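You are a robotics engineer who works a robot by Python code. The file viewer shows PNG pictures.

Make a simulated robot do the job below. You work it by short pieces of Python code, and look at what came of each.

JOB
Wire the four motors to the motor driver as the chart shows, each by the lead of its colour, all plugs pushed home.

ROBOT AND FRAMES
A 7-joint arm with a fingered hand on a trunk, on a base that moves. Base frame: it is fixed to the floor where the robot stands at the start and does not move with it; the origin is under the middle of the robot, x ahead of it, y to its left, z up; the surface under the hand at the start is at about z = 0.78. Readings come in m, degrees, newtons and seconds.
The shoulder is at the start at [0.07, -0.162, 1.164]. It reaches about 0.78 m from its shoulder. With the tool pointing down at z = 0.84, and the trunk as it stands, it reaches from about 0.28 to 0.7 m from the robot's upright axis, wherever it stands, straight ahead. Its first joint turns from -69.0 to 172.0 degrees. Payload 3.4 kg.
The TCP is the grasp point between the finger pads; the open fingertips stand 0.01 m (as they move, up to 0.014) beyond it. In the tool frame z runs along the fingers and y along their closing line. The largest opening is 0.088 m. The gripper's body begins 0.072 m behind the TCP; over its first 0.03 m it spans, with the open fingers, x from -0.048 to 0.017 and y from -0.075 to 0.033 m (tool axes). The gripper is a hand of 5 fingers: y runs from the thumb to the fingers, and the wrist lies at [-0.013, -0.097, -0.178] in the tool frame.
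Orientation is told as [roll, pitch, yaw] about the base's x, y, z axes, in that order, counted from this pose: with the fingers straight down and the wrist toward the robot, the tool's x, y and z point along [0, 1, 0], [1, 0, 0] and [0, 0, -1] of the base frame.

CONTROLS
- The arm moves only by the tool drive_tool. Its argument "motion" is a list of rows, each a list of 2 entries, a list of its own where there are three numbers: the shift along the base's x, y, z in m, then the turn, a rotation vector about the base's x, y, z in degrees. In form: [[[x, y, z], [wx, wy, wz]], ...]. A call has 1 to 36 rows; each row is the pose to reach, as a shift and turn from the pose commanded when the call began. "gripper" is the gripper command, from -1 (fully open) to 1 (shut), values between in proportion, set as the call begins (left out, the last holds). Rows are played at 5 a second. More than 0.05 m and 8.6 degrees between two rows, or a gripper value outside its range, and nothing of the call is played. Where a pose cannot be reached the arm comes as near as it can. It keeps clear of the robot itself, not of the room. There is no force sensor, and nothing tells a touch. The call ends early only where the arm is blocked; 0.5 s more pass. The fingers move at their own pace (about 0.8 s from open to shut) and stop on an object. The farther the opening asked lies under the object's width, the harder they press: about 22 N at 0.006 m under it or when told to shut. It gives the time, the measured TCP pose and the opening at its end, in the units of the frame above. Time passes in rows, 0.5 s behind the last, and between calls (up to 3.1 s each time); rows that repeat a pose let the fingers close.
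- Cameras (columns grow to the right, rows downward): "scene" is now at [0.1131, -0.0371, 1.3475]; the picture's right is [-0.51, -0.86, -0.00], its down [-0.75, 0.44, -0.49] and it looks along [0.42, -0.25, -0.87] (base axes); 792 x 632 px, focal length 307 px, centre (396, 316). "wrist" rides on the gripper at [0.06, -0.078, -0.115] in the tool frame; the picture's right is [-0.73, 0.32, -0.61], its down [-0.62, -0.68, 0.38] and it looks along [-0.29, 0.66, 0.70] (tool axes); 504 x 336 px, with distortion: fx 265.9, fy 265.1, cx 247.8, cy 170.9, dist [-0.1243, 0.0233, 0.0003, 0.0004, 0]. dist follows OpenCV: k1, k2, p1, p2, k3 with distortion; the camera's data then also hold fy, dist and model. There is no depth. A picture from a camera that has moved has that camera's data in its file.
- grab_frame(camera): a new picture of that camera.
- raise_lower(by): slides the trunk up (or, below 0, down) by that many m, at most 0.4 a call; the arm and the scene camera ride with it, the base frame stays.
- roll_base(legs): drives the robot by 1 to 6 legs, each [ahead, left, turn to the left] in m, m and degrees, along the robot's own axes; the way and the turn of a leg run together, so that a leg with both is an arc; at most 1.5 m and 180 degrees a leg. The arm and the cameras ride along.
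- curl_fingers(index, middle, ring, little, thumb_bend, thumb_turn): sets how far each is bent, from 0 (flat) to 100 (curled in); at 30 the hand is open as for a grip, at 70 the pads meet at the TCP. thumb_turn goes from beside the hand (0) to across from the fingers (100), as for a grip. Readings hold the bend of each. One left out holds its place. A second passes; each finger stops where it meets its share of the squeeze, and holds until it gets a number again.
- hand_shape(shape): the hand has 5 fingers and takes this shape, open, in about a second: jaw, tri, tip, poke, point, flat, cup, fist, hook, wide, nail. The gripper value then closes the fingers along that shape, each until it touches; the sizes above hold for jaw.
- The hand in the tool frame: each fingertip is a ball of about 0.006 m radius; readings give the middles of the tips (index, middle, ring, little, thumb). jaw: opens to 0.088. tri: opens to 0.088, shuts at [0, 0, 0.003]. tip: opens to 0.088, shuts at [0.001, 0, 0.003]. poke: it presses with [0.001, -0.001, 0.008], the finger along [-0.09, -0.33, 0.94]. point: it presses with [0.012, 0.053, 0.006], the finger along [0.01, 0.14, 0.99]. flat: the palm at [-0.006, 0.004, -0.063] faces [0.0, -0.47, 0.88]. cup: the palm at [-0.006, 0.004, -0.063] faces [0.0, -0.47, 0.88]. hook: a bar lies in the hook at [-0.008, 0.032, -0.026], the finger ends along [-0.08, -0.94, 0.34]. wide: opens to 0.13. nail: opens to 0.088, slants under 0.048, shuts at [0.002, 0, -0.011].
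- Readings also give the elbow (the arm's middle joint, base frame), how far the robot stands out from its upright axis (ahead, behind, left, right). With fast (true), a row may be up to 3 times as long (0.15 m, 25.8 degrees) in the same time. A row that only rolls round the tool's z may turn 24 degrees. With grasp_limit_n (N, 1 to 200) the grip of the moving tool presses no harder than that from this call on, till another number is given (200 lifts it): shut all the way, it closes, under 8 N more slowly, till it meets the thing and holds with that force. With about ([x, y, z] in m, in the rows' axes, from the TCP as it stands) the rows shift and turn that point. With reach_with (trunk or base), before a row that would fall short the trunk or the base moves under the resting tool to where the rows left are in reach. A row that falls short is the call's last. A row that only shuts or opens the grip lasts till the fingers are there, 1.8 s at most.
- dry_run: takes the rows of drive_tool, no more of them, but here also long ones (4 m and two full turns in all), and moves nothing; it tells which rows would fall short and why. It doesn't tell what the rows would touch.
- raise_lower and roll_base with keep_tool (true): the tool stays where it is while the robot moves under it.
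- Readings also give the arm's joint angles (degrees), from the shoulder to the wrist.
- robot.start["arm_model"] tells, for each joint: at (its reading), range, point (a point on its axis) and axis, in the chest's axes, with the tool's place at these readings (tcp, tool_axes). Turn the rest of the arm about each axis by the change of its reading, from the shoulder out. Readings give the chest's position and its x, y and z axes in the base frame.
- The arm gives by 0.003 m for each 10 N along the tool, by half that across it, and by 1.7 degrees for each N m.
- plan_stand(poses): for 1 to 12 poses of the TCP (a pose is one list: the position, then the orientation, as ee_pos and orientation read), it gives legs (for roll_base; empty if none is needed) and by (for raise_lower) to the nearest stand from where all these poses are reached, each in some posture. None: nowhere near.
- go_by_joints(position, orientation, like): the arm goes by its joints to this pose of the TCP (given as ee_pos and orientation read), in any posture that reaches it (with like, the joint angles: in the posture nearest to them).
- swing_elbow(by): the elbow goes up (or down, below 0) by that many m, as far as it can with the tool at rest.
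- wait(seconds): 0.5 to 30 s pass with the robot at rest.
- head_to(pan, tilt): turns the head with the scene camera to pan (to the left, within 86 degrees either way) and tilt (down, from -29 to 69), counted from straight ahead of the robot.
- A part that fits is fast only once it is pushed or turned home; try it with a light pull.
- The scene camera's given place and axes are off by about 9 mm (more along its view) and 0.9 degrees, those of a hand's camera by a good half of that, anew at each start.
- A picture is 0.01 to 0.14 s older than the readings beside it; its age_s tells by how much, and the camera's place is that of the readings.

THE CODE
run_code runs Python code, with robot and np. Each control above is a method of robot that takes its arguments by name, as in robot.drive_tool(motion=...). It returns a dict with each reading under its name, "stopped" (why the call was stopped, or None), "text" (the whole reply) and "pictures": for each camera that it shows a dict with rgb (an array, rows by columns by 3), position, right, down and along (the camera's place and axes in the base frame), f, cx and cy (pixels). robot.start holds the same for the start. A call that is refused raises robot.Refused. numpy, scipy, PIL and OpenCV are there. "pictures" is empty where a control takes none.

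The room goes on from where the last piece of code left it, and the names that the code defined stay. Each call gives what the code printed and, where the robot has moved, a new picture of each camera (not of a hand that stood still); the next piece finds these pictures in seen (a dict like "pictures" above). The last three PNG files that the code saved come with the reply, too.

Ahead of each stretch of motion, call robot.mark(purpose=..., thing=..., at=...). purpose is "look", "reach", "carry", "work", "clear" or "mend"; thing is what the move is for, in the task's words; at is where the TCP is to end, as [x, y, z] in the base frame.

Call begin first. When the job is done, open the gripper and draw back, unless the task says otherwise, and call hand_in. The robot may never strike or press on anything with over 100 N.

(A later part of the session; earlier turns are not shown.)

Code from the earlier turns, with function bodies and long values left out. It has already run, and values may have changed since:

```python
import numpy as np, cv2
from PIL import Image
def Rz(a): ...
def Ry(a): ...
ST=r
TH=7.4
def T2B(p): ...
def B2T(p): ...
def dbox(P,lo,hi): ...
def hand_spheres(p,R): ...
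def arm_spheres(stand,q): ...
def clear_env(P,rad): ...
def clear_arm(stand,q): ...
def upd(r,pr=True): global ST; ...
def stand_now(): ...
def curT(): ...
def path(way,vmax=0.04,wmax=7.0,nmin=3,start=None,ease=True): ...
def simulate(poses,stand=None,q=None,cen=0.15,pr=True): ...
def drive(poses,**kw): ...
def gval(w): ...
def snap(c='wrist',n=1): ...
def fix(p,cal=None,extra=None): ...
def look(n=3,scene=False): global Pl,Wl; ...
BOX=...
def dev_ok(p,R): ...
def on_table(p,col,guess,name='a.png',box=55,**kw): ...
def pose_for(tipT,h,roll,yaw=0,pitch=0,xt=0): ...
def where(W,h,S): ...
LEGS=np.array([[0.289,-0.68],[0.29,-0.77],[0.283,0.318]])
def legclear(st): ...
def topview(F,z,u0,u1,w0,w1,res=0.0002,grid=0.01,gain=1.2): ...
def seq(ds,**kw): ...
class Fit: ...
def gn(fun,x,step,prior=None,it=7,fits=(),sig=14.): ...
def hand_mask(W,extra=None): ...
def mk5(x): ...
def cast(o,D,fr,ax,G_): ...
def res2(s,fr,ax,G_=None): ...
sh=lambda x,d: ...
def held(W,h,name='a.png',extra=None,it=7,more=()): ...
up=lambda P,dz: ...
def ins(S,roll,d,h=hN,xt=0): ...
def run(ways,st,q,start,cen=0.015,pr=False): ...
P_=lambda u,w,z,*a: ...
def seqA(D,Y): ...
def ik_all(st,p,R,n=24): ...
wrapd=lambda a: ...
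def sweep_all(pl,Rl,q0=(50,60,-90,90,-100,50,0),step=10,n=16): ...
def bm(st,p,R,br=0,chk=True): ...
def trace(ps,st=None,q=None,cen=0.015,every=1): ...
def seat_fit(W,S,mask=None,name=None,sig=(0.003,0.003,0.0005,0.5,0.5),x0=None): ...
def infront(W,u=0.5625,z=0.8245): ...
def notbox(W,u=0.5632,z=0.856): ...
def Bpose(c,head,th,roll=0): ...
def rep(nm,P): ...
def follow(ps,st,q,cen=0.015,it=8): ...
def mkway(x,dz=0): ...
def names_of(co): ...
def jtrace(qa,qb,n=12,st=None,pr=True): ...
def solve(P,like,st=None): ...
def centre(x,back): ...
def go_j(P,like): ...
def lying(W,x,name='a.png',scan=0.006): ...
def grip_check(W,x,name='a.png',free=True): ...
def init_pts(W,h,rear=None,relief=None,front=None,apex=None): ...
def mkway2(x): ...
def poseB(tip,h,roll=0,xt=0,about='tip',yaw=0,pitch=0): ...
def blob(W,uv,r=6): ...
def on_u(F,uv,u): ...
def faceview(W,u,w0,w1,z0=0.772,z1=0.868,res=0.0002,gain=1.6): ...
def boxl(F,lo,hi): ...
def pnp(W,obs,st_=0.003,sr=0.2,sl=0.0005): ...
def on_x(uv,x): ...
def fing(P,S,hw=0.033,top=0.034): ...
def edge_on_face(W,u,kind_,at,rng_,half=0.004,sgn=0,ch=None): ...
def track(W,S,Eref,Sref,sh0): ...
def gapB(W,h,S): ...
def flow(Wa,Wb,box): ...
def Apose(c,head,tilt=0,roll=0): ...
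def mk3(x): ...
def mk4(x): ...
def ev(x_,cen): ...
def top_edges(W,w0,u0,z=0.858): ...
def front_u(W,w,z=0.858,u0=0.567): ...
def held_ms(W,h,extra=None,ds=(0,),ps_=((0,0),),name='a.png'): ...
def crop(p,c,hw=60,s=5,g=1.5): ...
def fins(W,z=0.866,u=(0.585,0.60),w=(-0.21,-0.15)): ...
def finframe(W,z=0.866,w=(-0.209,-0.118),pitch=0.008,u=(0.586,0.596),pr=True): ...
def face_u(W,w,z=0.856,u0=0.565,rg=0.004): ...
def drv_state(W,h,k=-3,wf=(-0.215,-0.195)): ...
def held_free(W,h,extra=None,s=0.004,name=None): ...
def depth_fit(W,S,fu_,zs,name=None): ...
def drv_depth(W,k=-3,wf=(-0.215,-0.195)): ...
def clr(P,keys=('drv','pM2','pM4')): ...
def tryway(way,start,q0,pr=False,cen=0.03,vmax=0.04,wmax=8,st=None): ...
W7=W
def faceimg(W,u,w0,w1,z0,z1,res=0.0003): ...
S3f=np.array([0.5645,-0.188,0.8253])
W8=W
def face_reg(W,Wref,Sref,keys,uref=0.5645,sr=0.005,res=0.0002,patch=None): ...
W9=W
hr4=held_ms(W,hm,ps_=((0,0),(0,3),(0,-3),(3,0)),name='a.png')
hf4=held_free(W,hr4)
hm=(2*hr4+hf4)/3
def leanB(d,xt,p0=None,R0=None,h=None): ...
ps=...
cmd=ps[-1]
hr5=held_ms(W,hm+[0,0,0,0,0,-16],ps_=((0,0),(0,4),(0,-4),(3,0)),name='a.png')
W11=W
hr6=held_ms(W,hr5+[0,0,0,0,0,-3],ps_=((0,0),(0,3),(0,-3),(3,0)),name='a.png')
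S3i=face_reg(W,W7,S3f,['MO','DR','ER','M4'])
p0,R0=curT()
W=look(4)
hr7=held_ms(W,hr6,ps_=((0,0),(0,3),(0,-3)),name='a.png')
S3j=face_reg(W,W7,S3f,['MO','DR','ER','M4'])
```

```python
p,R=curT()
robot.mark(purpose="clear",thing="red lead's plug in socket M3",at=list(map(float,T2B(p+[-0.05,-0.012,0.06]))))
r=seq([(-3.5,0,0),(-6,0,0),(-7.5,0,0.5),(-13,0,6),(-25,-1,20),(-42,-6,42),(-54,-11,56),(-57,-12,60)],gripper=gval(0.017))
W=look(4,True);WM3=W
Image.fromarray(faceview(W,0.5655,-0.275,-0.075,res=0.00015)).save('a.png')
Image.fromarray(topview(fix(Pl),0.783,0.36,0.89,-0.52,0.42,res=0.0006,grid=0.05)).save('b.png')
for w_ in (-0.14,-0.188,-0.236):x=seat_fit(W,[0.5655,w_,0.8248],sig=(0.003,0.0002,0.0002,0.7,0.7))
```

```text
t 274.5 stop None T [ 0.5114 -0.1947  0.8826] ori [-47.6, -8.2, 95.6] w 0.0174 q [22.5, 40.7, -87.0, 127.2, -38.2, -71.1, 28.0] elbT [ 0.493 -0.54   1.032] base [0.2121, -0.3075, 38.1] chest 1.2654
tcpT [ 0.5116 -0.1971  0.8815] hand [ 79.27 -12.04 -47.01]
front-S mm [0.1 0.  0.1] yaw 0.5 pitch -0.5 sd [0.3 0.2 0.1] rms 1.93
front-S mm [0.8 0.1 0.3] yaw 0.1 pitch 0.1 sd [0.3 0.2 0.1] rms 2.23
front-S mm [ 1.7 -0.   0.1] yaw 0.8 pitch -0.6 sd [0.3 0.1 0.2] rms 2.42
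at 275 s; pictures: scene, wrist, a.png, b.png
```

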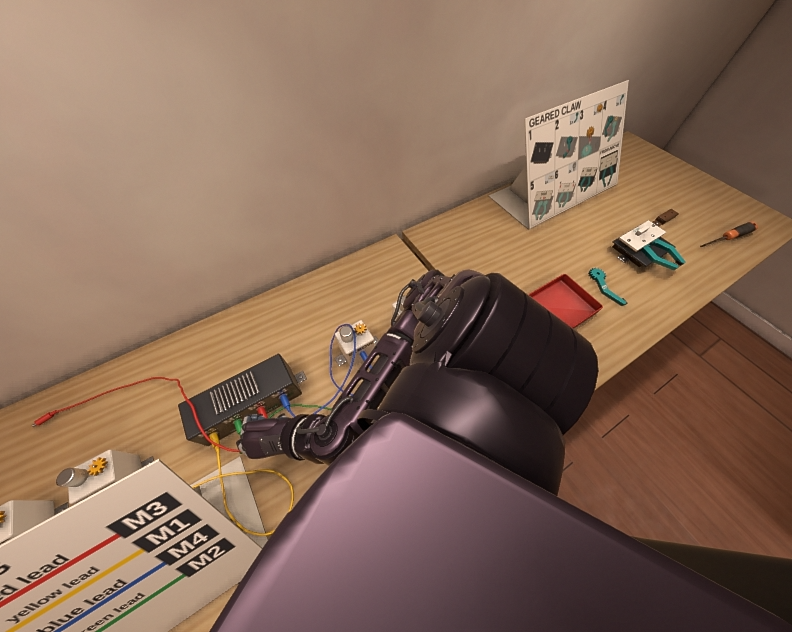

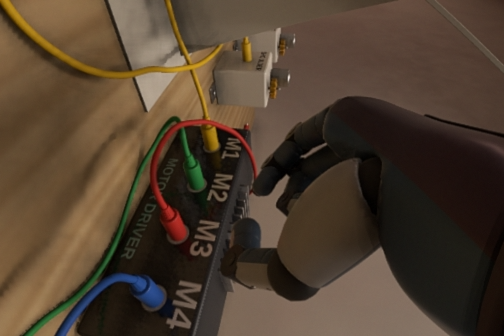

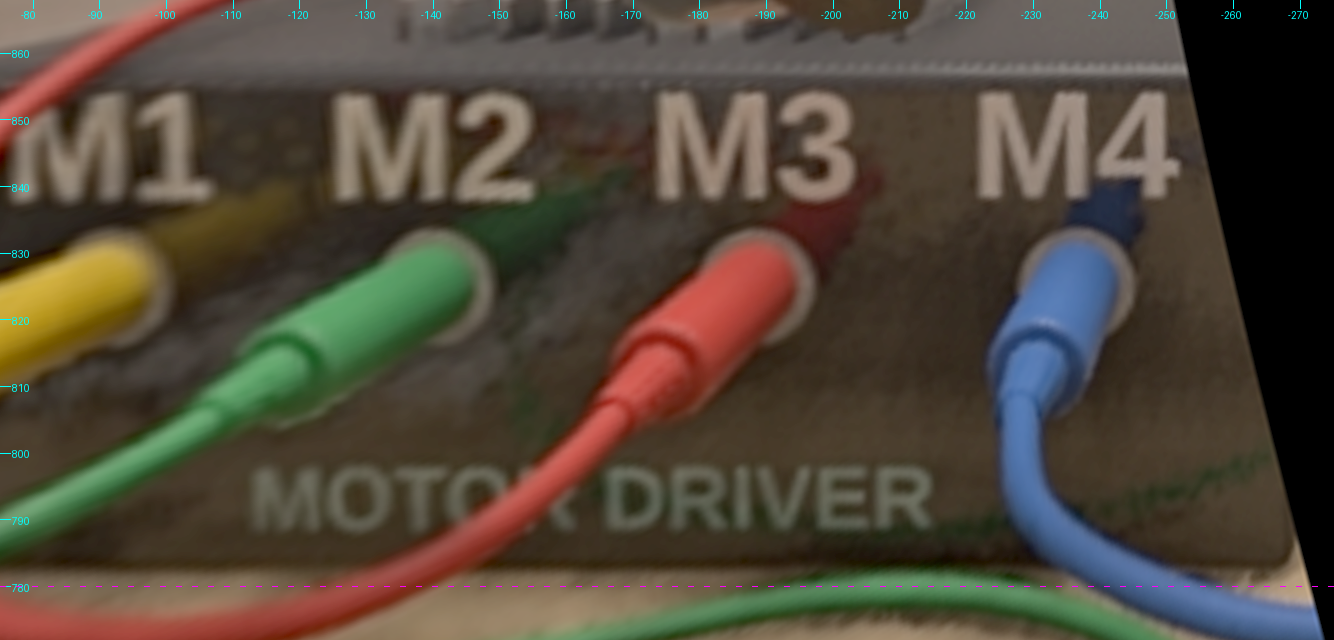

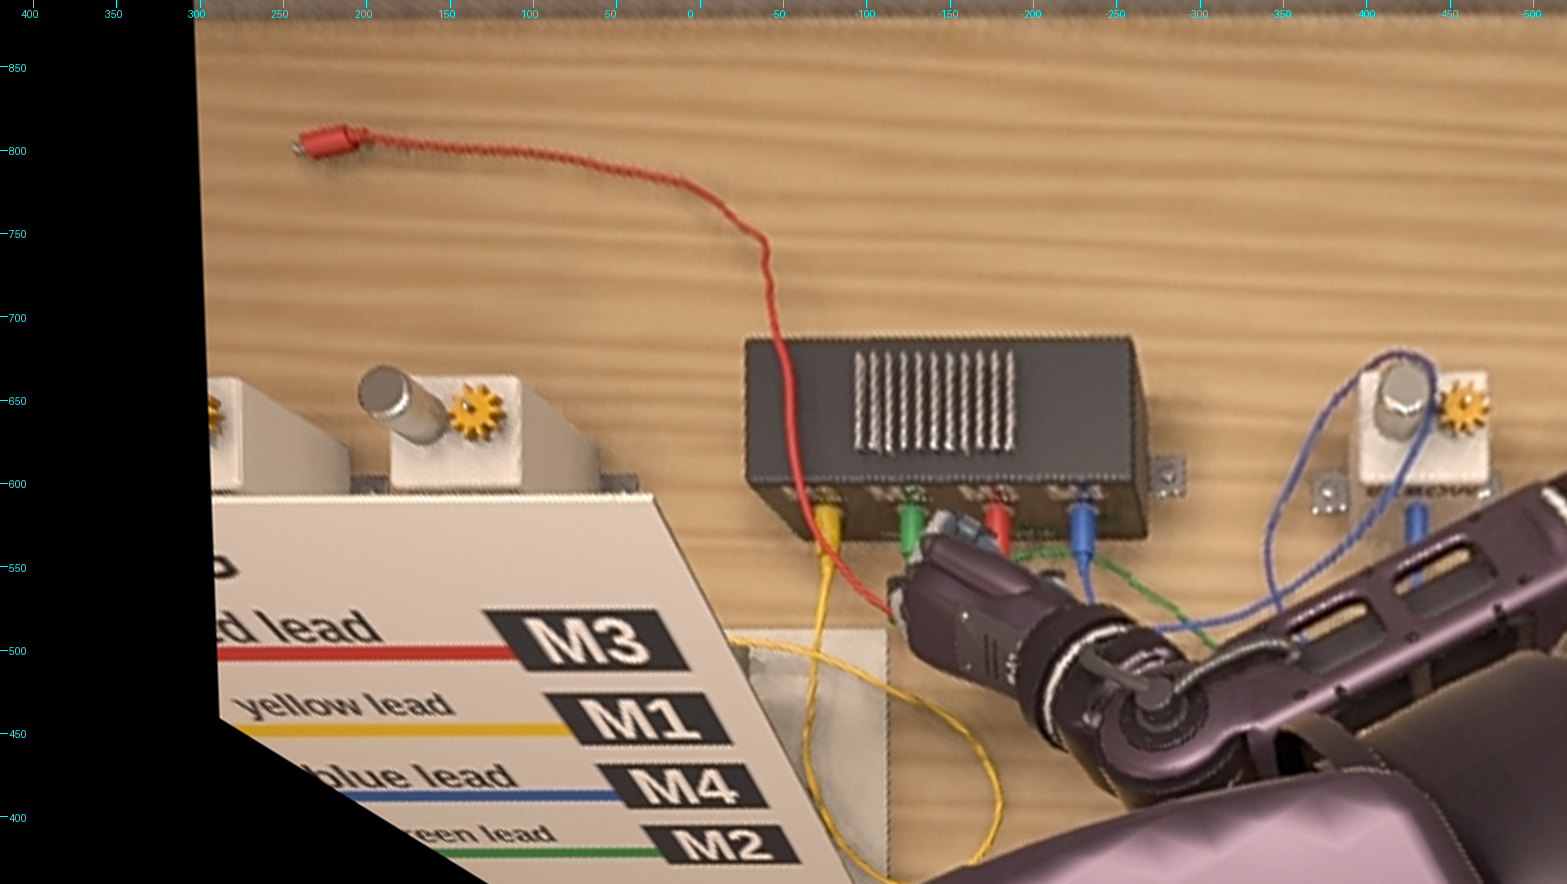

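```python
BOX['pM3']=([0.527,-0.194,0.818],[0.565,-0.182,0.831])
P=snap('scene',4);xrL=on_table(P,'r',(0.802,0.237,100),name='a.png',box=25)
print({k:v for k,v in ST.items() if k not in('pictures','text')})
print(LEGS)
Image.fromarray(np.hstack([faceview(W_,0.567,0.04,0.30,res=0.0004) for W_ in (W8,W9)])).save('b.png')
```

```text
edge bias 0.36 plug [  0.7994   0.2319 104.5681] rms 0.09 30
{'stopped': None, 'time_s': 274.5, 'ee_pos': [0.5322, -0.1272, 0.8826], 'orientation': [-47.6, -8.2, 95.6], 'gripper_width': 0.0174, 'shape': 'nail', 'bend': [72.0, 93.0, 95.0, 96.0, 50.0, 100.0], 'fingertips': [[0.0031, 0.014, -0.0099], [-0.0064, -0.0033, -0.0396], [-0.0205, -0.006, -0.0465], [-0.0305, -0.0064, -0.0524], [0.0021, -0.0162, -0.0117]], 'joint angles': [22.5, 40.7, -87.0, 127.2, -38.2, -71.1, 28.0], 'elbow': [0.5585, -0.4723, 1.0325], "joints allow a turn about the tool's z of": [100.0, -170.0], 'trunk travel left (down, up)': [-0.751, 0.189], 'robot x, y, heading': [0.2121, -0.3075, 38.1], 'stands out': [0.377, 0.261, 0.261, 0.404], 'chest position': [0.2175, -0.3096, 1.2654], 'chest axes': [[0.7904, 0.6125, -0.0001], [-0.6125, 0.7904, 0.0015], [0.001, -0.0011, 1.0]], 'head pan, tilt': [-62.0, 58.1]}
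[[ 0.289 -0.68 ]
 [ 0.29  -0.77 ]
 [ 0.283  0.318]]
at 275 s; pictures: a.png, b.png
```

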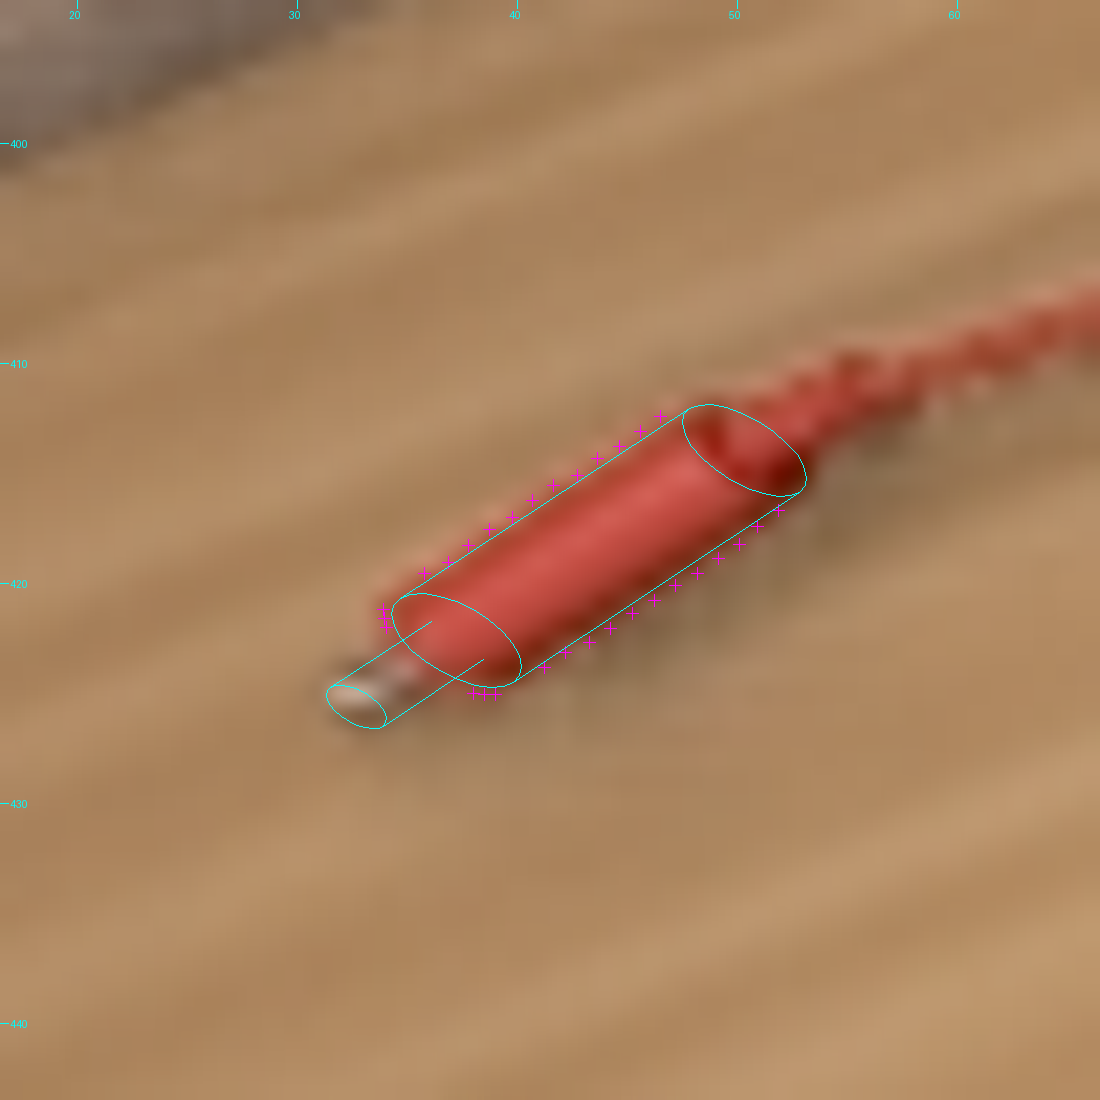

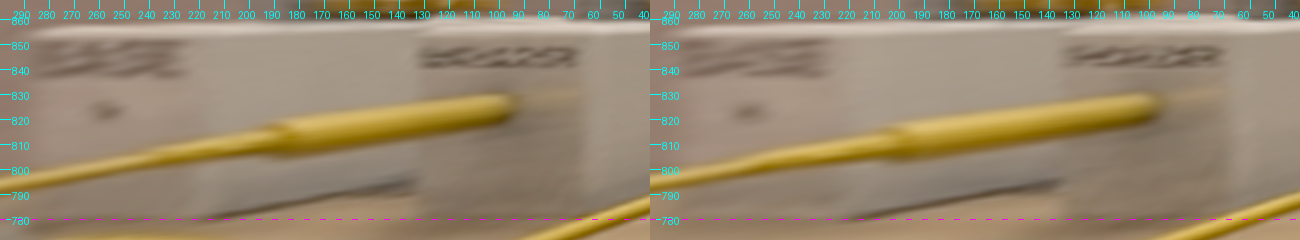

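```python
SB=np.array([0.567,0.247,0.8245]);hA=np.array([0.002,-0.002,-0.0112,0.018,0,-5])
for rl in (-45,-30,-15,0,15,30):
    print(rl,[{k:int(1000*v) for k,v in dev_ok(*pose_for(SB+[d,0,0],hA,rl)).items() if k!='wall'} for d in (-0.025,-0.008,0.0085)])
```

```text
-45 [{'chart': 20, 'table': 19, 'dev': 41}, {'chart': 25, 'table': 19, 'dev': 24}, {'chart': 33, 'table': 19, 'dev': 8}]
-30 [{'chart': 13, 'table': 26, 'dev': 41}, {'chart': 17, 'table': 26, 'dev': 24}, {'chart': 27, 'table': 26, 'dev': 8}]
-15 [{'chart': 5, 'table': 33, 'dev': 41}, {'chart': 9, 'table': 33, 'dev': 24}, {'chart': 22, 'table': 33, 'dev': 8}]
0 [{'chart': -9, 'table': 36, 'dev': 41}, {'chart': 3, 'table': 36, 'dev': 24}, {'chart': 18, 'table': 36, 'dev': 8}]
15 [{'chart': -9, 'table': 30, 'dev': 41}, {'chart': 0, 'table': 30, 'dev': 24}, {'chart': 16, 'table': 30, 'dev': 8}]
30 [{'chart': -12, 'table': 24, 'dev': 40}, {'chart': -2, 'table': 24, 'dev': 24}, {'chart': 13, 'table': 24, 'dev': 8}]
at 275 s; pictures: none, as the robot has not moved
```

```python
import itertools,time
LEGS=np.array([[0.289,-0.68],[0.29,-0.77],[0.283,0.318],[0.82,0.318]])
Gl=Apose(centre(xrL,0.019),xrL[2],7,0)
def carryL(G,h,rl,S=SB):
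    return [up(G,0.03),P_(0.77,0.235,0.90,0,-3,6),P_(0.68,0.29,0.965,-40,-10,6),P_(0.57,0.325,0.965,-75,rl*0.8,8),P_(0.525,0.30,0.90,-88,rl,8),pose_for(S+[-0.02,0.01,0.015],h,rl),pose_for(S+[-0.008,0,0],h,rl),pose_for(S+[0.0085,0,0],h,rl)]
t0=time.time();res=[]
psL={rl:path(carryL(Gl,hA,rl),start=Gl,vmax=0.06,wmax=14,ease=False) for rl in (-30,-15)}
for rl in psL:print(rl,len(psL[rl]),min(dev_ok(*x)['chart'] for x in psL[rl]),min(dev_ok(*x)['dev'] for x in psL[rl]))
for u,w,hd,z in itertools.product((0.15,0.25,0.35,0.45,0.55),(0.62,0.68,0.76),(-110,-90,-70,-50,-30,-10),(1.27,1.36)):
    s=(u,w,hd,z)
    if legclear(s)<0.0:continue
    m1,q1=bm(s,*Gl)
    if m1<8:continue
    for rl in (-30,-15):
        m2,q2=bm(s,*psL[rl][-1])
        if m2>=8:res.append((min(m1,m2),s,rl,m1,m2,q1,q2))
    if time.time()-t0>200:print('cut',s);break
res.sort(key=lambda r:-r[0]);print(len(res),time.time()-t0)
for r_ in res[:25]:print(r_[1],r_[2],round(r_[3]),round(r_[4]),r_[5].round().astype(int),r_[6].round().astype(int))
```

```text
-30 16 0.026 0.008
-15 16 0.017 0.008
22 2.5584025382995605
(0.55, 0.68, -50, 1.27) -30 44 27 [ 57  26 -98  46 -49  37 107] [-30  23 -13 111 122  54 -85]
(0.55, 0.62, -30, 1.36) -30 50 26 [ 25  38 -59  52 -69  31 107] [-40   8  -2  91  96  52 -52]
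(0.55, 0.62, -50, 1.27) -30 46 24 [  57   31 -101   66  114  -26  -51] [-36  19 -17 115 112  57 -81]
(0.55, 0.62, -30, 1.36) -15 50 24 [ 25  38 -59  52 -69  31 107] [-42  21  -9 102 127  56 -66]
(0.55, 0.62, -70, 1.27) -30 23 34 [  58    0 -105   39  -56   38  112] [-25  15 -27 110 115  46 -96]
(0.55, 0.62, -70, 1.27) -15 23 26 [  58    0 -105   39  -56   38  112] [-25   5 -15 118 -34 -49  49]
(0.55, 0.68, -50, 1.27) -15 44 23 [ 57  26 -98  46 -49  37 107] [-28  24  -7 118 -30 -58  74]
(0.55, 0.62, -50, 1.27) -15 46 21 [  57   31 -101   66  114  -26  -51] [ -35   21  -12  123  140   60 -101]
(0.55, 0.68, -10, 1.36) -30 37 19 [  31   53 -107   39   30   37   53] [-47  14   5  86 109  58 -40]
(0.45, 0.62, -10, 1.36) -15 39 18 [ 35  45 -93  41   1  24  75] [-40  11   1 101 131  63 -67]
(0.55, 0.62, -10, 1.36) -30 59 17 [ 19  58 -81  61  13  19  55] [-49   6   3  89 101  61 -40]
(0.45, 0.62, -10, 1.36) -30 39 17 [ 35  45 -93  41   1  24  75] [-36   4   2  91 106  64 -55]
(0.55, 0.68, -10, 1.36) -15 37 13 [  31   53 -107   39   30   37   53] [-53  30  -4  96 136  59 -43]
(0.45, 0.68, -30, 1.27) -30 37 13 [ 56  34 -99  39 -34  35 104] [-29  19  -9 110 122  68 -81]
(0.55, 0.68, -30, 1.27) -15 54 13 [ 48  54 -93  65 -43  27 107] [-48  41  -6 120 147  68 -69]
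(0.45, 0.62, -30, 1.27) -30 51 13 [ 51  40 -89  61 113 -26 -48] [-34  11 -12 113 112  68 -81]
(0.55, 0.62, -10, 1.36) -15 59 12 [ 19  58 -81  61  13  19  55] [-54  22  -6 100 128  63 -45]
(0.55, 0.68, -30, 1.27) -30 54 11 [ 48  54 -93  65 -43  27 107] [-45  33 -10 113 123  70 -62]
(0.55, 0.62, -30, 1.27) -15 59 10 [ 41  56 -85  81 105 -20 -44] [-51  32 -10 125 137  71 -71]
(0.45, 0.68, -30, 1.27) -15 37 10 [ 56  34 -99  39 -34  35 104] [-29  23  -5 117 146  71 -93]
(0.55, 0.62, -30, 1.27) -30 59 10 [ 41  56 -85  81 105 -20 -44] [-49  24 -13 116 113  71 -64]
(0.45, 0.62, -30, 1.27) -15 51 9 [ 51  40 -89  61 113 -26 -48] [-33  15  -9 122 136  72 -93]
at 275 s; pictures: none, as the robot has not moved
```

```python
t0=time.time();res=[]
psL={rl:path(carryL(Gl,hA,rl),start=Gl,vmax=0.04,wmax=8,ease=False) for rl in (-32,-22)}
for u,w,hd,z in itertools.product((0.48,0.53,0.58),(0.63,0.68),(-75,-62,-50,-35),(1.27,1.33,1.39)):
    s=(u,w,hd,z)
    if legclear(s)<0.01:continue
    for br in (1,-1):
        m1,q1=bm(s,*Gl,br=br)
        if m1<12:continue
        for rl in psL:
            q,m,e,qs=follow(psL[rl],s,q1,cen=0.02)
            if e>0.002:continue
            qs=np.array([q1]+qs);cl=[clear_arm(s,x) for x in qs[::2]]
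            res.append((m,s,br,rl,np.abs(np.diff(qs,axis=0)).max(),np.abs(qs[:,5]).min(),min(c['chart'] for c in cl),min(c['self'] for c in cl),min(c['wall'] for c in cl),q1,q))
    if time.time()-t0>240:print('cut',s);break
res.sort(key=lambda r:-r[0]);print(len(res),time.time()-t0)
for r_ in res[:24]:print('m%.0f'%r_[0],r_[1],r_[2],r_[3],'step %.0f q6min %.0f ch %.3f self %.3f wall %.3f'%r_[4:9],r_[9].round().astype(int),r_[10].round().astype(int))
```

```text
1 7.2529096603393555
m0 (0.58, 0.63, -50, 1.33) -1 -32 step 28 q6min 23 ch 0.027 self 0.028 wall 0.130 [ 41  26 -80  50 111 -35 -70] [-29  29 -29  97 -72 -63 121]
at 275 s; pictures: none, as the robot has not moved
```

```python
s=(0.57,0.68,-55,1.33)
for br in (1,-1):
    m1,q1=bm(s,*Gl,br=br);print(br,m1,q1)
    if q1 is not None:trace(psL[-32],st=s,q=q1,cen=0.03,every=2)
```

```text
1 -99 None
-1 -99 None
at 275 s; pictures: none, as the robot has not moved
```

```python
for s in ((0.57,0.65,-45,1.32),):
  for br in (1,-1):
    m1,q1=bm(s,*Gl,br=br);print(br,m1,q1)
    if q1 is not None:trace(psL[-32],st=s,q=q1,cen=0.03,every=2)
```

```text
1 47.923051835876215 [ 49.3706  31.3539 -98.0462  49.9231 -43.2107  29.3422 100.5842]
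0 [0.805 0.213 0.814] [56, 38, -105, 64, -48, 24, 112] m42 e0.000 arm ch85 dev100 self75 | hand ch213 dev95 tab37 wall53
2 [0.777 0.23  0.889] [83, 45, -139, 96, -48, -4, 136] m8 e0.000 arm ch107 dev133 self92 | hand ch164 dev119 tab113 wall83
4 [0.746 0.251 0.928] [90, 53, -145, 116, -17, -24, 111] m2 e0.000 arm ch79 dev156 self102 | hand ch127 dev108 tab153 wall116
6 [0.712 0.273 0.956] [79, 66, -132, 132, -10, -45, 101] m12 e0.000 arm ch59 dev179 self116 | hand ch101 dev99 tab180 wall154
8 [0.675 0.292 0.965] [59, 71, -119, 141, -19, -65, 107] m3 e0.000 arm ch56 dev194 self82 | hand ch85 dev93 tab187 wall197
10 [0.631 0.311 0.965] [24, 71, -98, 144, -38, -81, 111] m0 e0.010 arm ch55 dev206 self52 | hand ch76 dev93 tab183 wall248
12 [0.584 0.324 0.965] [-35, 59, -45, 144, -57, -81, 105] m0 e0.002 arm ch100 dev235 self35 | hand ch58 dev93 tab179 wall297
14 [0.536 0.312 0.929] [-49, 46, -31, 132, -69, -77, 115] m4 e0.000 arm ch120 dev219 self59 | hand ch32 dev70 tab140 wall317
16 [0.521 0.273 0.862] [-43, 35, -24, 113, -70, -68, 120] m13 e0.000 arm ch98 dev160 self73 | hand ch49 dev41 tab71 wall315
18 [0.548 0.239 0.816] [-33, 27, -22, 100, -70, -61, 119] m20 e0.000 arm ch85 dev104 self59 | hand ch28 dev8 tab25 wall283
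-1 45.947330231188715 [ 42.337   31.2335 -80.0547  49.8579 116.3528 -35.0527 -71.6373]
0 [0.805 0.213 0.814] [46, 38, -84, 64, 109, -32, -57] m49 e0.000 arm ch54 dev100 self75 | hand ch213 dev95 tab37 wall53
2 [0.777 0.23  0.889] [56, 55, -96, 96, 75, -20, -5] m48 e0.000 arm ch38 dev133 self100 | hand ch164 dev119 tab113 wall83
4 [0.746 0.251 0.928] [41, 64, -79, 116, 33, -30, 39] m28 e0.000 arm ch44 dev156 self113 | hand ch127 dev108 tab153 wall116
6 [0.712 0.273 0.956] [23, 70, -66, 132, 8, -44, 67] m12 e0.000 arm ch43 dev179 self118 | hand ch101 dev99 tab180 wall154
8 [0.675 0.292 0.965] [9, 71, -62, 141, -13, -60, 88] m3 e0.000 arm ch54 dev194 self82 | hand ch85 dev93 tab187 wall197
10 [0.631 0.311 0.965] [-9, 68, -61, 144, -37, -76, 101] m0 e0.010 arm ch59 dev206 self52 | hand ch76 dev93 tab183 wall248
12 [0.584 0.324 0.965] [-36, 58, -44, 144, -57, -81, 105] m0 e0.000 arm ch101 dev235 self35 | hand ch58 dev93 tab179 wall297
14 [0.536 0.312 0.929] [-49, 45, -31, 132, -69, -77, 115] m4 e0.000 arm ch120 dev219 self59 | hand ch32 dev70 tab140 wall317
16 [0.521 0.273 0.862] [-43, 35, -24, 113, -70, -68, 120] m13 e0.000 arm ch98 dev160 self73 | hand ch49 dev41 tab71 wall315
18 [0.548 0.239 0.816] [-33, 27, -21, 100, -70, -61, 119] m20 e0.000 arm ch86 dev104 self59 | hand ch28 dev8 tab25 wall283
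at 275 s; pictures: none, as the robot has not moved
```

```python
def carryL(G,h,rl,S=SB,dz=0.03):
    return [up(G,dz),P_(0.77,0.225,max(0.90,G[0][2]+dz+0.02),0,-3,6),P_(0.68,0.26,0.96,-40,-12,6),P_(0.575,0.29,0.955,-75,rl,8),P_(0.53,0.285,0.90,-88,rl,8),pose_for(S+[-0.02,0.01,0.015],h,rl),pose_for(S+[-0.008,0,0],h,rl),pose_for(S+[0.0085,0,0],h,rl)]
t0=time.time();res=[]
for dz in (0,0.10):
  st0=up(Gl,dz);pl={rl:path(carryL(Gl,hA,rl,dz=dz+0.02),start=st0,vmax=0.04,wmax=8,ease=False) for rl in (-32,-22)}
  print([round(min(dev_ok(*x)['chart'] for x in v),3) for v in pl.values()])
  for u,w,hd,z in itertools.product((0.50,0.55,0.59),(0.63,0.68,0.73),(-60,-45,-30,-15),(1.28,1.33,1.38)):
    s=(u,w,hd,z)
    if legclear(s)<0.01 or z+dz>1.44:continue
    for br in (1,-1):
        m1,q1=bm(s,*Gl,br=br)
        if m1<20:continue
        s2=(u,w,hd,z+dz)
        for rl in pl:
            q,m,e,qs=follow(pl[rl],s2,q1,cen=0.02)
            if e>0.002:continue
            qs=np.array([q1]+qs);cl=[clear_arm(s2,x) for x in qs[::2]]
            res.append((m,s,dz,br,rl,np.abs(np.diff(qs,axis=0)).max(),np.abs(qs[:,5]).min(),min(c['chart'] for c in cl),min(c['self'] for c in cl),min(c['wall'] for c in cl),q1,q))
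res.sort(key=lambda r:-r[0]);print(len(res),time.time()-t0)
for dz in (0,0.10):
  for r_ in [r for r in res if r[2]==dz][:14]:print('m%.0f'%r_[0],*r_[1:5],'step %.0f q6min %.0f ch %.3f self %.3f wall %.3f'%r_[5:10],r_[10].round().astype(int),r_[11].round().astype(int))
```

```text
[0.025, 0.02]
[0.025, 0.02]
89 28.50854229927063
m8 (0.55, 0.63, -30, 1.38) 0 -1 -22 step 37 q6min 14 ch 0.035 self -0.036 wall 0.130 [ 26  32 -54  38 115 -36 -85] [-36  -7  20  91 -83 -26 113]
m7 (0.59, 0.63, -60, 1.33) 0 -1 -32 step 21 q6min 30 ch 0.019 self 0.028 wall 0.130 [ 43  13 -77  38 106 -42 -75] [-23  30 -35  96 -72 -59 117]
m7 (0.59, 0.68, -45, 1.33) 0 -1 -32 step 26 q6min 22 ch 0.042 self 0.055 wall 0.130 [ 39  28 -67  36 114 -45 -83] [-30  33 -24  95 -67 -61 125]
m4 (0.59, 0.63, -60, 1.33) 0 -1 -22 step 22 q6min 30 ch 0.019 self 0.028 wall 0.130 [ 43  13 -77  38 106 -42 -75] [-21  35 -38 103 -54 -60 108]
m4 (0.59, 0.68, -45, 1.33) 0 -1 -22 step 27 q6min 23 ch 0.040 self 0.055 wall 0.130 [ 39  28 -67  36 114 -45 -83] [-28  42 -28 101 -49 -62 120]
m3 (0.55, 0.63, -30, 1.33) 0 -1 -32 step 29 q6min 17 ch 0.039 self 0.048 wall 0.130 [ 27  44 -64  61 109 -29 -64] [-42  18 -11  98 -76 -63 126]
m2 (0.5, 0.63, -15, 1.33) 0 -1 -22 step 39 q6min 14 ch 0.035 self -0.045 wall 0.130 [ 12  48 -41  60 107 -30 -64] [-43  -8  20 105 -65 -40 102]
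m2 (0.5, 0.63, -15, 1.33) 0 -1 -32 step 38 q6min 14 ch 0.036 self -0.062 wall 0.130 [ 12  48 -41  60 107 -30 -64] [-41  -8  17  98 -87 -45 121]
m2 (0.55, 0.63, -45, 1.33) 0 -1 -32 step 29 q6min 19 ch 0.024 self 0.039 wall 0.130 [ 42  27 -80  48 114 -33 -69] [-30  25 -26  97 -73 -64 119]
m2 (0.55, 0.63, -30, 1.33) 0 -1 -22 step 29 q6min 18 ch 0.042 self 0.056 wall 0.130 [ 27  44 -64  61 109 -29 -64] [-43  25 -13 105 -58 -63 119]
m1 (0.55, 0.68, -30, 1.33) 0 -1 -32 step 35 q6min 15 ch 0.049 self 0.062 wall 0.130 [ 31  40 -58  44 117 -40 -80] [-38  25 -10  96 -68 -62 126]
m1 (0.59, 0.63, -45, 1.33) 0 -1 -32 step 28 q6min 18 ch 0.032 self 0.062 wall 0.130 [ 40  35 -82  57 114 -30 -69] [-34  30 -25  98 -73 -65 125]
m1 (0.55, 0.73, -15, 1.28) 0 -1 -22 step 44 q6min 16 ch 0.036 self -0.062 wall 0.130 [ 10  57 -32  51 120 -45 -79] [-25 -17  62 109   2 -25  20]
m0 (0.59, 0.63, -30, 1.38) 0 1 -32 step 47 q6min 6 ch 0.034 self -0.077 wall 0.130 [ 20  38 -54  47 -62  33  95] [ -40    4    7   81 -100  -44  142]
m22 (0.59, 0.68, -60, 1.28) 0.1 -1 -32 step 34 q6min 17 ch 0.043 self 0.037 wall 0.130 [ 53  16 -87  38 118 -46 -76] [-16  21 -25  77 -83 -44 126]
m21 (0.59, 0.73, -45, 1.28) 0.1 -1 -22 step 41 q6min 9 ch 0.052 self 0.042 wall 0.130 [ 49  31 -77  34 125 -50 -84] [-23  14   7  81 -62 -26 101]
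m20 (0.55, 0.68, -45, 1.28) 0.1 -1 -32 step 34 q6min 14 ch 0.044 self 0.046 wall 0.130 [ 48  32 -80  49 116 -40 -68] [-22  21 -20  78 -78 -53 128]
m20 (0.59, 0.68, -60, 1.28) 0.1 -1 -22 step 34 q6min 17 ch 0.043 self 0.037 wall 0.130 [ 53  16 -87  38 118 -46 -76] [-15  26 -28  84 -59 -44 110]
m19 (0.5, 0.68, -30, 1.28) 0.1 -1 -32 step 43 q6min 10 ch 0.046 self 0.034 wall 0.130 [ 42  43 -73  52 118 -37 -66] [-26  14  -7  79 -78 -55 127]
m18 (0.55, 0.63, -60, 1.28) 0.1 -1 -32 step 38 q6min 17 ch 0.035 self 0.035 wall 0.130 [ 55  14 -98  48 118 -35 -63] [-15  20 -38  79 -80 -57 124]
m18 (0.59, 0.63, -60, 1.28) 0.1 -1 -32 step 34 q6min 16 ch 0.039 self 0.048 wall 0.130 [ 55  23 -99  59 115 -33 -61] [-20  23 -33  80 -83 -53 128]
m18 (0.55, 0.68, -45, 1.28) 0.1 -1 -22 step 34 q6min 14 ch 0.044 self 0.064 wall 0.130 [ 48  32 -80  49 116 -40 -68] [-22  27 -22  86 -58 -52 116]
m17 (0.55, 0.63, -60, 1.28) 0.1 -1 -22 step 38 q6min 16 ch 0.034 self 0.035 wall 0.130 [ 55  14 -98  48 118 -35 -63] [-15  24 -37  87 -62 -54 111]
m17 (0.5, 0.68, -30, 1.28) 0.1 -1 -22 step 45 q6min 11 ch 0.044 self 0.047 wall 0.130 [ 42  43 -73  52 118 -37 -66] [-28  18  -7  87 -60 -52 115]
m17 (0.59, 0.68, -45, 1.28) 0.1 -1 -22 step 37 q6min 12 ch 0.048 self 0.058 wall 0.130 [ 46  39 -82  58 117 -37 -68] [-29  23 -11  87 -64 -42 116]
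m16 (0.59, 0.68, -45, 1.28) 0.1 -1 -32 step 37 q6min 12 ch 0.049 self 0.039 wall 0.130 [ 46  39 -82  58 117 -37 -68] [-28  16  -7  79 -89 -43 132]
m15 (0.59, 0.63, -60, 1.28) 0.1 -1 -22 step 35 q6min 15 ch 0.039 self 0.049 wall 0.130 [ 55  23 -99  59 115 -33 -61] [-20  27 -33  88 -63 -50 114]
m14 (0.59, 0.63, -45, 1.28) 0.1 -1 -32 step 29 q6min 17 ch 0.045 self 0.043 wall 0.130 [ 45  43 -86  73 105 -29 -52] [-31  19 -18  82 -86 -54 134]
at 275 s; pictures: none, as the robot has not moved
```

```python
def leg_between(a,b):
    d=Rz(-a[2])@np.array([b[0]-a[0],b[1]-a[1],0]);dh=b[2]-a[2];an=np.radians(dh);k=1 if abs(an)<1e-6 else (an/2)/np.sin(an/2);d=k*Rz(-dh/2)@d
    return [float(d[0]),float(d[1]),float(dh)]
def leg_path(a,leg,n=10):
    p=np.array([a[0],a[1],0.]);h=a[2];o=[]
    for i in range(n):
        p=p+Rz(h+leg[2]/n/2)@np.array([leg[0],leg[1],0])/n;h+=leg[2]/n;o.append((p[0],p[1],h))
    return o
def base_now():
    x,y,h=ST['robot x, y, heading'];c=B2T([x,y,0]);return (c[0],c[1],h-TH)
def route(pts,z,q):
    a=base_now();legs=[]
    for b in pts:
        leg=leg_between(a,b);legs.append(leg);w={}
        for s in leg_path(a,leg):
            s=(*s,z);_,_,p_,R_=arm_spheres(s,q);c=clear_arm(s,q);h=clear_env(*hand_spheres(p_,R_))
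            for k,v in dict(leg=legclear(s),ach=c['chart'],awall=c['wall'],hch=h['chart'],hwall=h['wall'],hdev=h['dev'],col=dbox(np.array([[s[0],s[1],0.76]]),[0.217,-1.5,0.7],[0.885,0.377,0.8])[0]).items():w[k]=min(w.get(k,9),v)
        print(np.round(leg,3),{k:round(float(v),3) for k,v in w.items()},'tcp',p_.round(2));a=b
    return legs
qn=np.array(ST['joint angles'])
legs=route([(-0.04,0.12,10),(0.03,0.58,-15),(0.28,0.70,-35),(0.56,0.68,-48)],1.435,qn)
robot.mark(purpose="look",thing="the way to the table's left end",at=list(map(float,ST['ee_pos'])))
upd(robot.head_to(pan=45,tilt=55))
P=snap('scene',2)
Image.fromarray(topview(fix(P),0.0,-0.6,1.0,-0.2,1.5,res=0.0016,grid=0.1)).save('a.png')
```

```text
[ -0.041   0.5   -20.7  ] {'leg': 0.088, 'ach': 0.173, 'awall': 0.392, 'hch': 0.015, 'hwall': 0.412, 'hdev': 0.208, 'col': 0.075} tcp [0.32 0.13 1.05]
[  0.05    0.466 -25.   ] {'leg': 0.024, 'ach': 0.272, 'awall': 0.653, 'hch': 0.12, 'hwall': 0.518, 'hdev': 0.298, 'col': 0.239} tcp [0.36 0.44 1.05]
[  0.177   0.216 -20.   ] {'leg': 0.066, 'ach': 0.192, 'awall': 0.457, 'hch': 0.136, 'hwall': 0.33, 'hdev': 0.245, 'col': 0.273} tcp [0.55 0.45 1.05]
[  0.223   0.171 -13.   ] {'leg': 0.093, 'ach': 0.107, 'awall': 0.221, 'hch': 0.145, 'hwall': 0.104, 'hdev': 0.213, 'col': 0.303} tcp [0.76 0.38 1.05]
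t 276.8 stop None T [ 0.511  -0.1947  0.8827] ori [-47.6, -8.2, 95.5] w 0.0174 q [22.4, 40.6, -87.0, 127.2, -38.3, -71.1, 28.0] elbT [ 0.493 -0.54   1.032] base [0.2121, -0.3075, 38.1] chest 1.2654
at 277 s; pictures: scene, wrist, a.png
```

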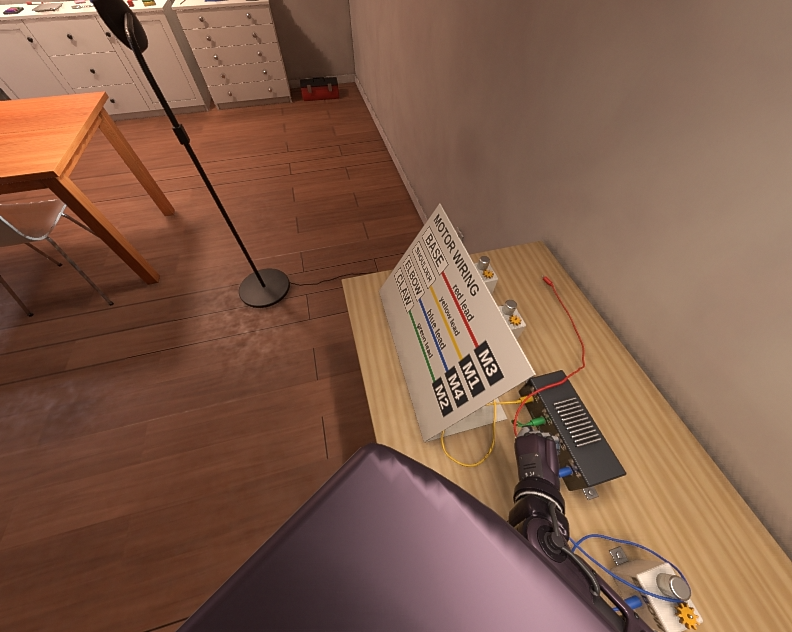

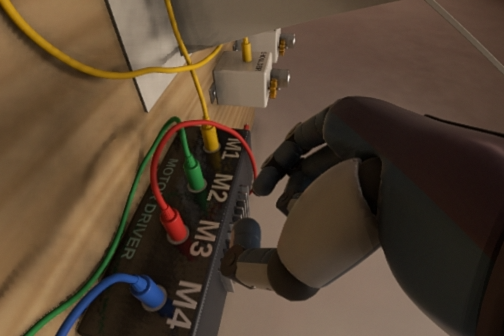

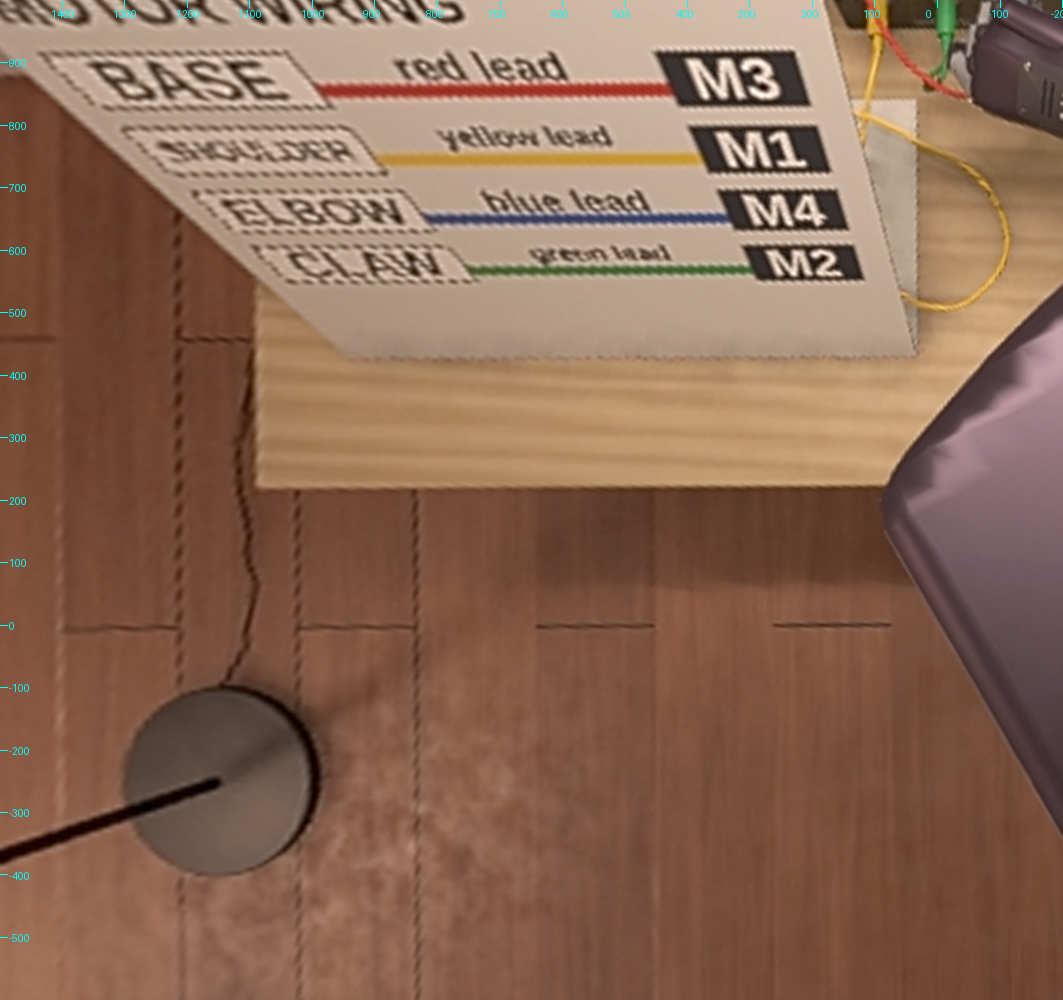

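```python
legs=route([(-0.06,-0.16,18),(-0.08,0.32,0),(0.03,0.62,-18),(0.28,0.71,-35),(0.56,0.68,-48)],1.435,qn)
```

```text
[ -0.139   0.253 -12.7  ] {'leg': 0.099, 'ach': 0.194, 'awall': 0.385, 'hch': 0.037, 'hwall': 0.41, 'hdev': 0.207, 'col': 0.071} tcp [ 0.3  -0.1   1.05]
[  0.056   0.479 -18.   ] {'leg': 0.072, 'ach': 0.296, 'awall': 0.658, 'hch': 0.157, 'hwall': 0.602, 'hdev': 0.324, 'col': 0.286} tcp [0.28 0.27 1.05]
[  0.062   0.315 -18.   ] {'leg': 0.062, 'ach': 0.296, 'awall': 0.66, 'hch': 0.152, 'hwall': 0.525, 'hdev': 0.328, 'col': 0.272} tcp [0.36 0.46 1.05]
[  0.184   0.193 -17.   ] {'leg': 0.089, 'ach': 0.197, 'awall': 0.457, 'hch': 0.148, 'hwall': 0.33, 'hdev': 0.252, 'col': 0.301} tcp [0.55 0.46 1.05]
[  0.23    0.163 -13.   ] {'leg': 0.102, 'ach': 0.107, 'awall': 0.221, 'hch': 0.153, 'hwall': 0.104, 'hdev': 0.215, 'col': 0.303} tcp [0.76 0.38 1.05]
at 277 s; pictures: none, as the robot has not moved
```

```python
pts=[(-0.05,-0.24,18),(-0.08,0.32,0),(0.03,0.62,-18)]
legs=route(pts,1.435,qn)
robot.mark(purpose="reach",thing="red lead's left plug",at=list(map(float,T2B(Gl[0]))))
upd(robot.raise_lower(by=0.17))
r=upd(robot.roll_base(legs=legs));print(base_now())
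P=snap('scene',2)
Image.fromarray(topview(fix(P),0.0,-0.2,1.0,0.1,1.4,res=0.0012,grid=0.1)).save('a.png')
```

```text
[ -0.163   0.175 -12.7  ] {'leg': 0.091, 'ach': 0.199, 'awall': 0.384, 'hch': 0.049, 'hwall': 0.408, 'hdev': 0.206, 'col': 0.069} tcp [ 0.31 -0.18  1.05]
[  0.058   0.56  -18.   ] {'leg': 0.072, 'ach': 0.3, 'awall': 0.65, 'hch': 0.151, 'hwall': 0.594, 'hdev': 0.315, 'col': 0.278} tcp [0.28 0.27 1.05]
[  0.062   0.315 -18.   ] {'leg': 0.062, 'ach': 0.296, 'awall': 0.66, 'hch': 0.152, 'hwall': 0.525, 'hdev': 0.328, 'col': 0.272} tcp [0.36 0.46 1.05]
t 279.3 stop None T [ 0.511  -0.1958  1.0517] ori [-47.6, -8.2, 95.5] w 0.0174 q [21.7, 40.6, -86.2, 127.3, -38.3, -70.9, 27.5] elbT [ 0.49  -0.542  1.198] base [0.2121, -0.3075, 38.1] chest 1.4348
t 285.8 stop None T [0.3668 0.4508 1.0521] ori [-47.5, -8.4, 45.9] w 0.0174 q [21.8, 40.7, -86.1, 127.4, -38.2, -70.8, 27.4] elbT [0.089 0.246 1.199] base [-0.0382, 0.6206, -11.8] chest 1.4336
(np.float64(0.04204870883300142), np.float64(0.6203511151642089), -19.200000000000003)
at 286 s; pictures: scene, wrist, a.png
```

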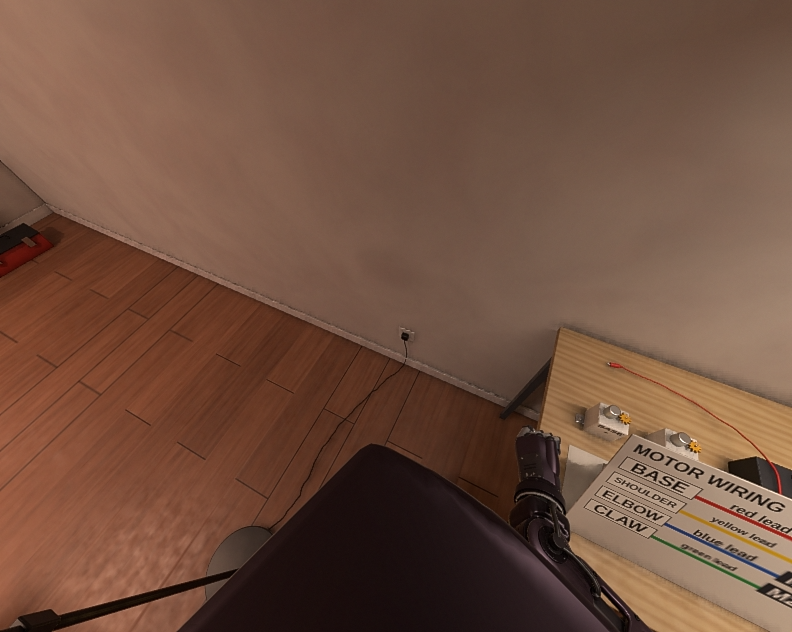

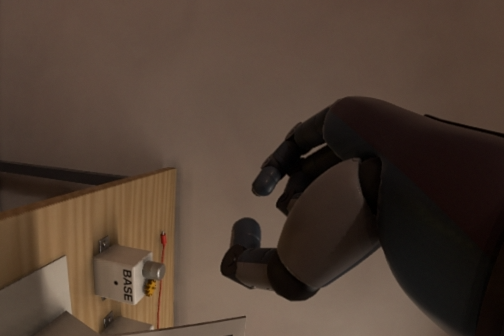

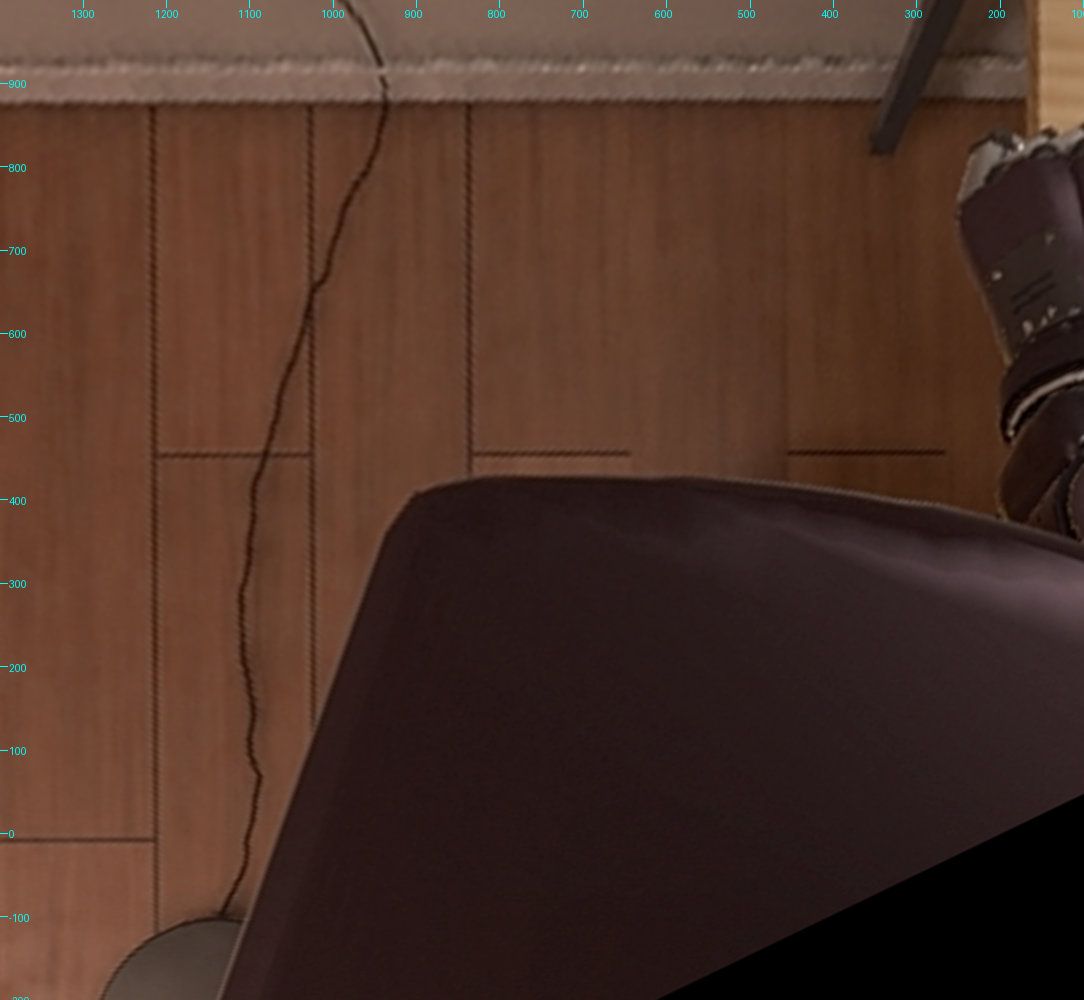

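```python
WB0=snap('wrist',5);print(B2T(fix(WB0)['position']))
Image.fromarray(np.hstack([faceview(WB0,0.567,0.19,0.30,res=0.0002),faceview(P,0.567,0.19,0.30,res=0.0002)])).save('b.png')
qn=np.array(ST['joint angles'])
legs=route([(0.28,0.71,-35),(0.555,0.68,-48)],1.434,qn)
upd(robot.head_to(pan=-20,tilt=60))
r=upd(robot.roll_base(legs=legs));print(base_now(),stand_now())
P=snap('scene',4)
Image.fromarray(topview(fix(P),0.783,0.36,0.89,-0.32,0.42,res=0.0006,grid=0.05)).save('a.png')
```

```text
[0.2322 0.4927 1.0722]
[  0.172   0.189 -15.8  ] {'leg': 0.086, 'ach': 0.198, 'awall': 0.457, 'hch': 0.147, 'hwall': 0.33, 'hdev': 0.252, 'col': 0.296} tcp [0.55 0.46 1.05]
[  0.226   0.16  -13.   ] {'leg': 0.102, 'ach': 0.108, 'awall': 0.226, 'hch': 0.153, 'hwall': 0.109, 'hdev': 0.214, 'col': 0.303} tcp [0.76 0.38 1.05]
t 287.6 stop None T [0.3692 0.4531 1.052 ] ori [-47.6, -8.3, 45.9] w 0.0174 q [21.8, 40.6, -86.1, 127.4, -38.2, -70.9, 27.3] elbT [0.088 0.244 1.202] base [-0.0382, 0.6208, -11.8] chest 1.433
t 291.1 stop None T [0.7559 0.3769 1.052 ] ori [-47.6, -8.4, 16.8] w 0.0174 q [21.8, 40.7, -86.1, 127.4, -38.2, -70.8, 27.4] elbT [0.41  0.327 1.2  ] base [0.4619, 0.7468, -40.8] chest 1.4337
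(np.float64(0.5542374614288733), np.float64(0.6810893380085157), -48.199999999999996) (np.float64(0.5529972092719692), np.float64(0.678527741907001), -48.199999999999996, np.float64(1.4337))
at 291 s; pictures: scene, wrist, b.png, a.png
```

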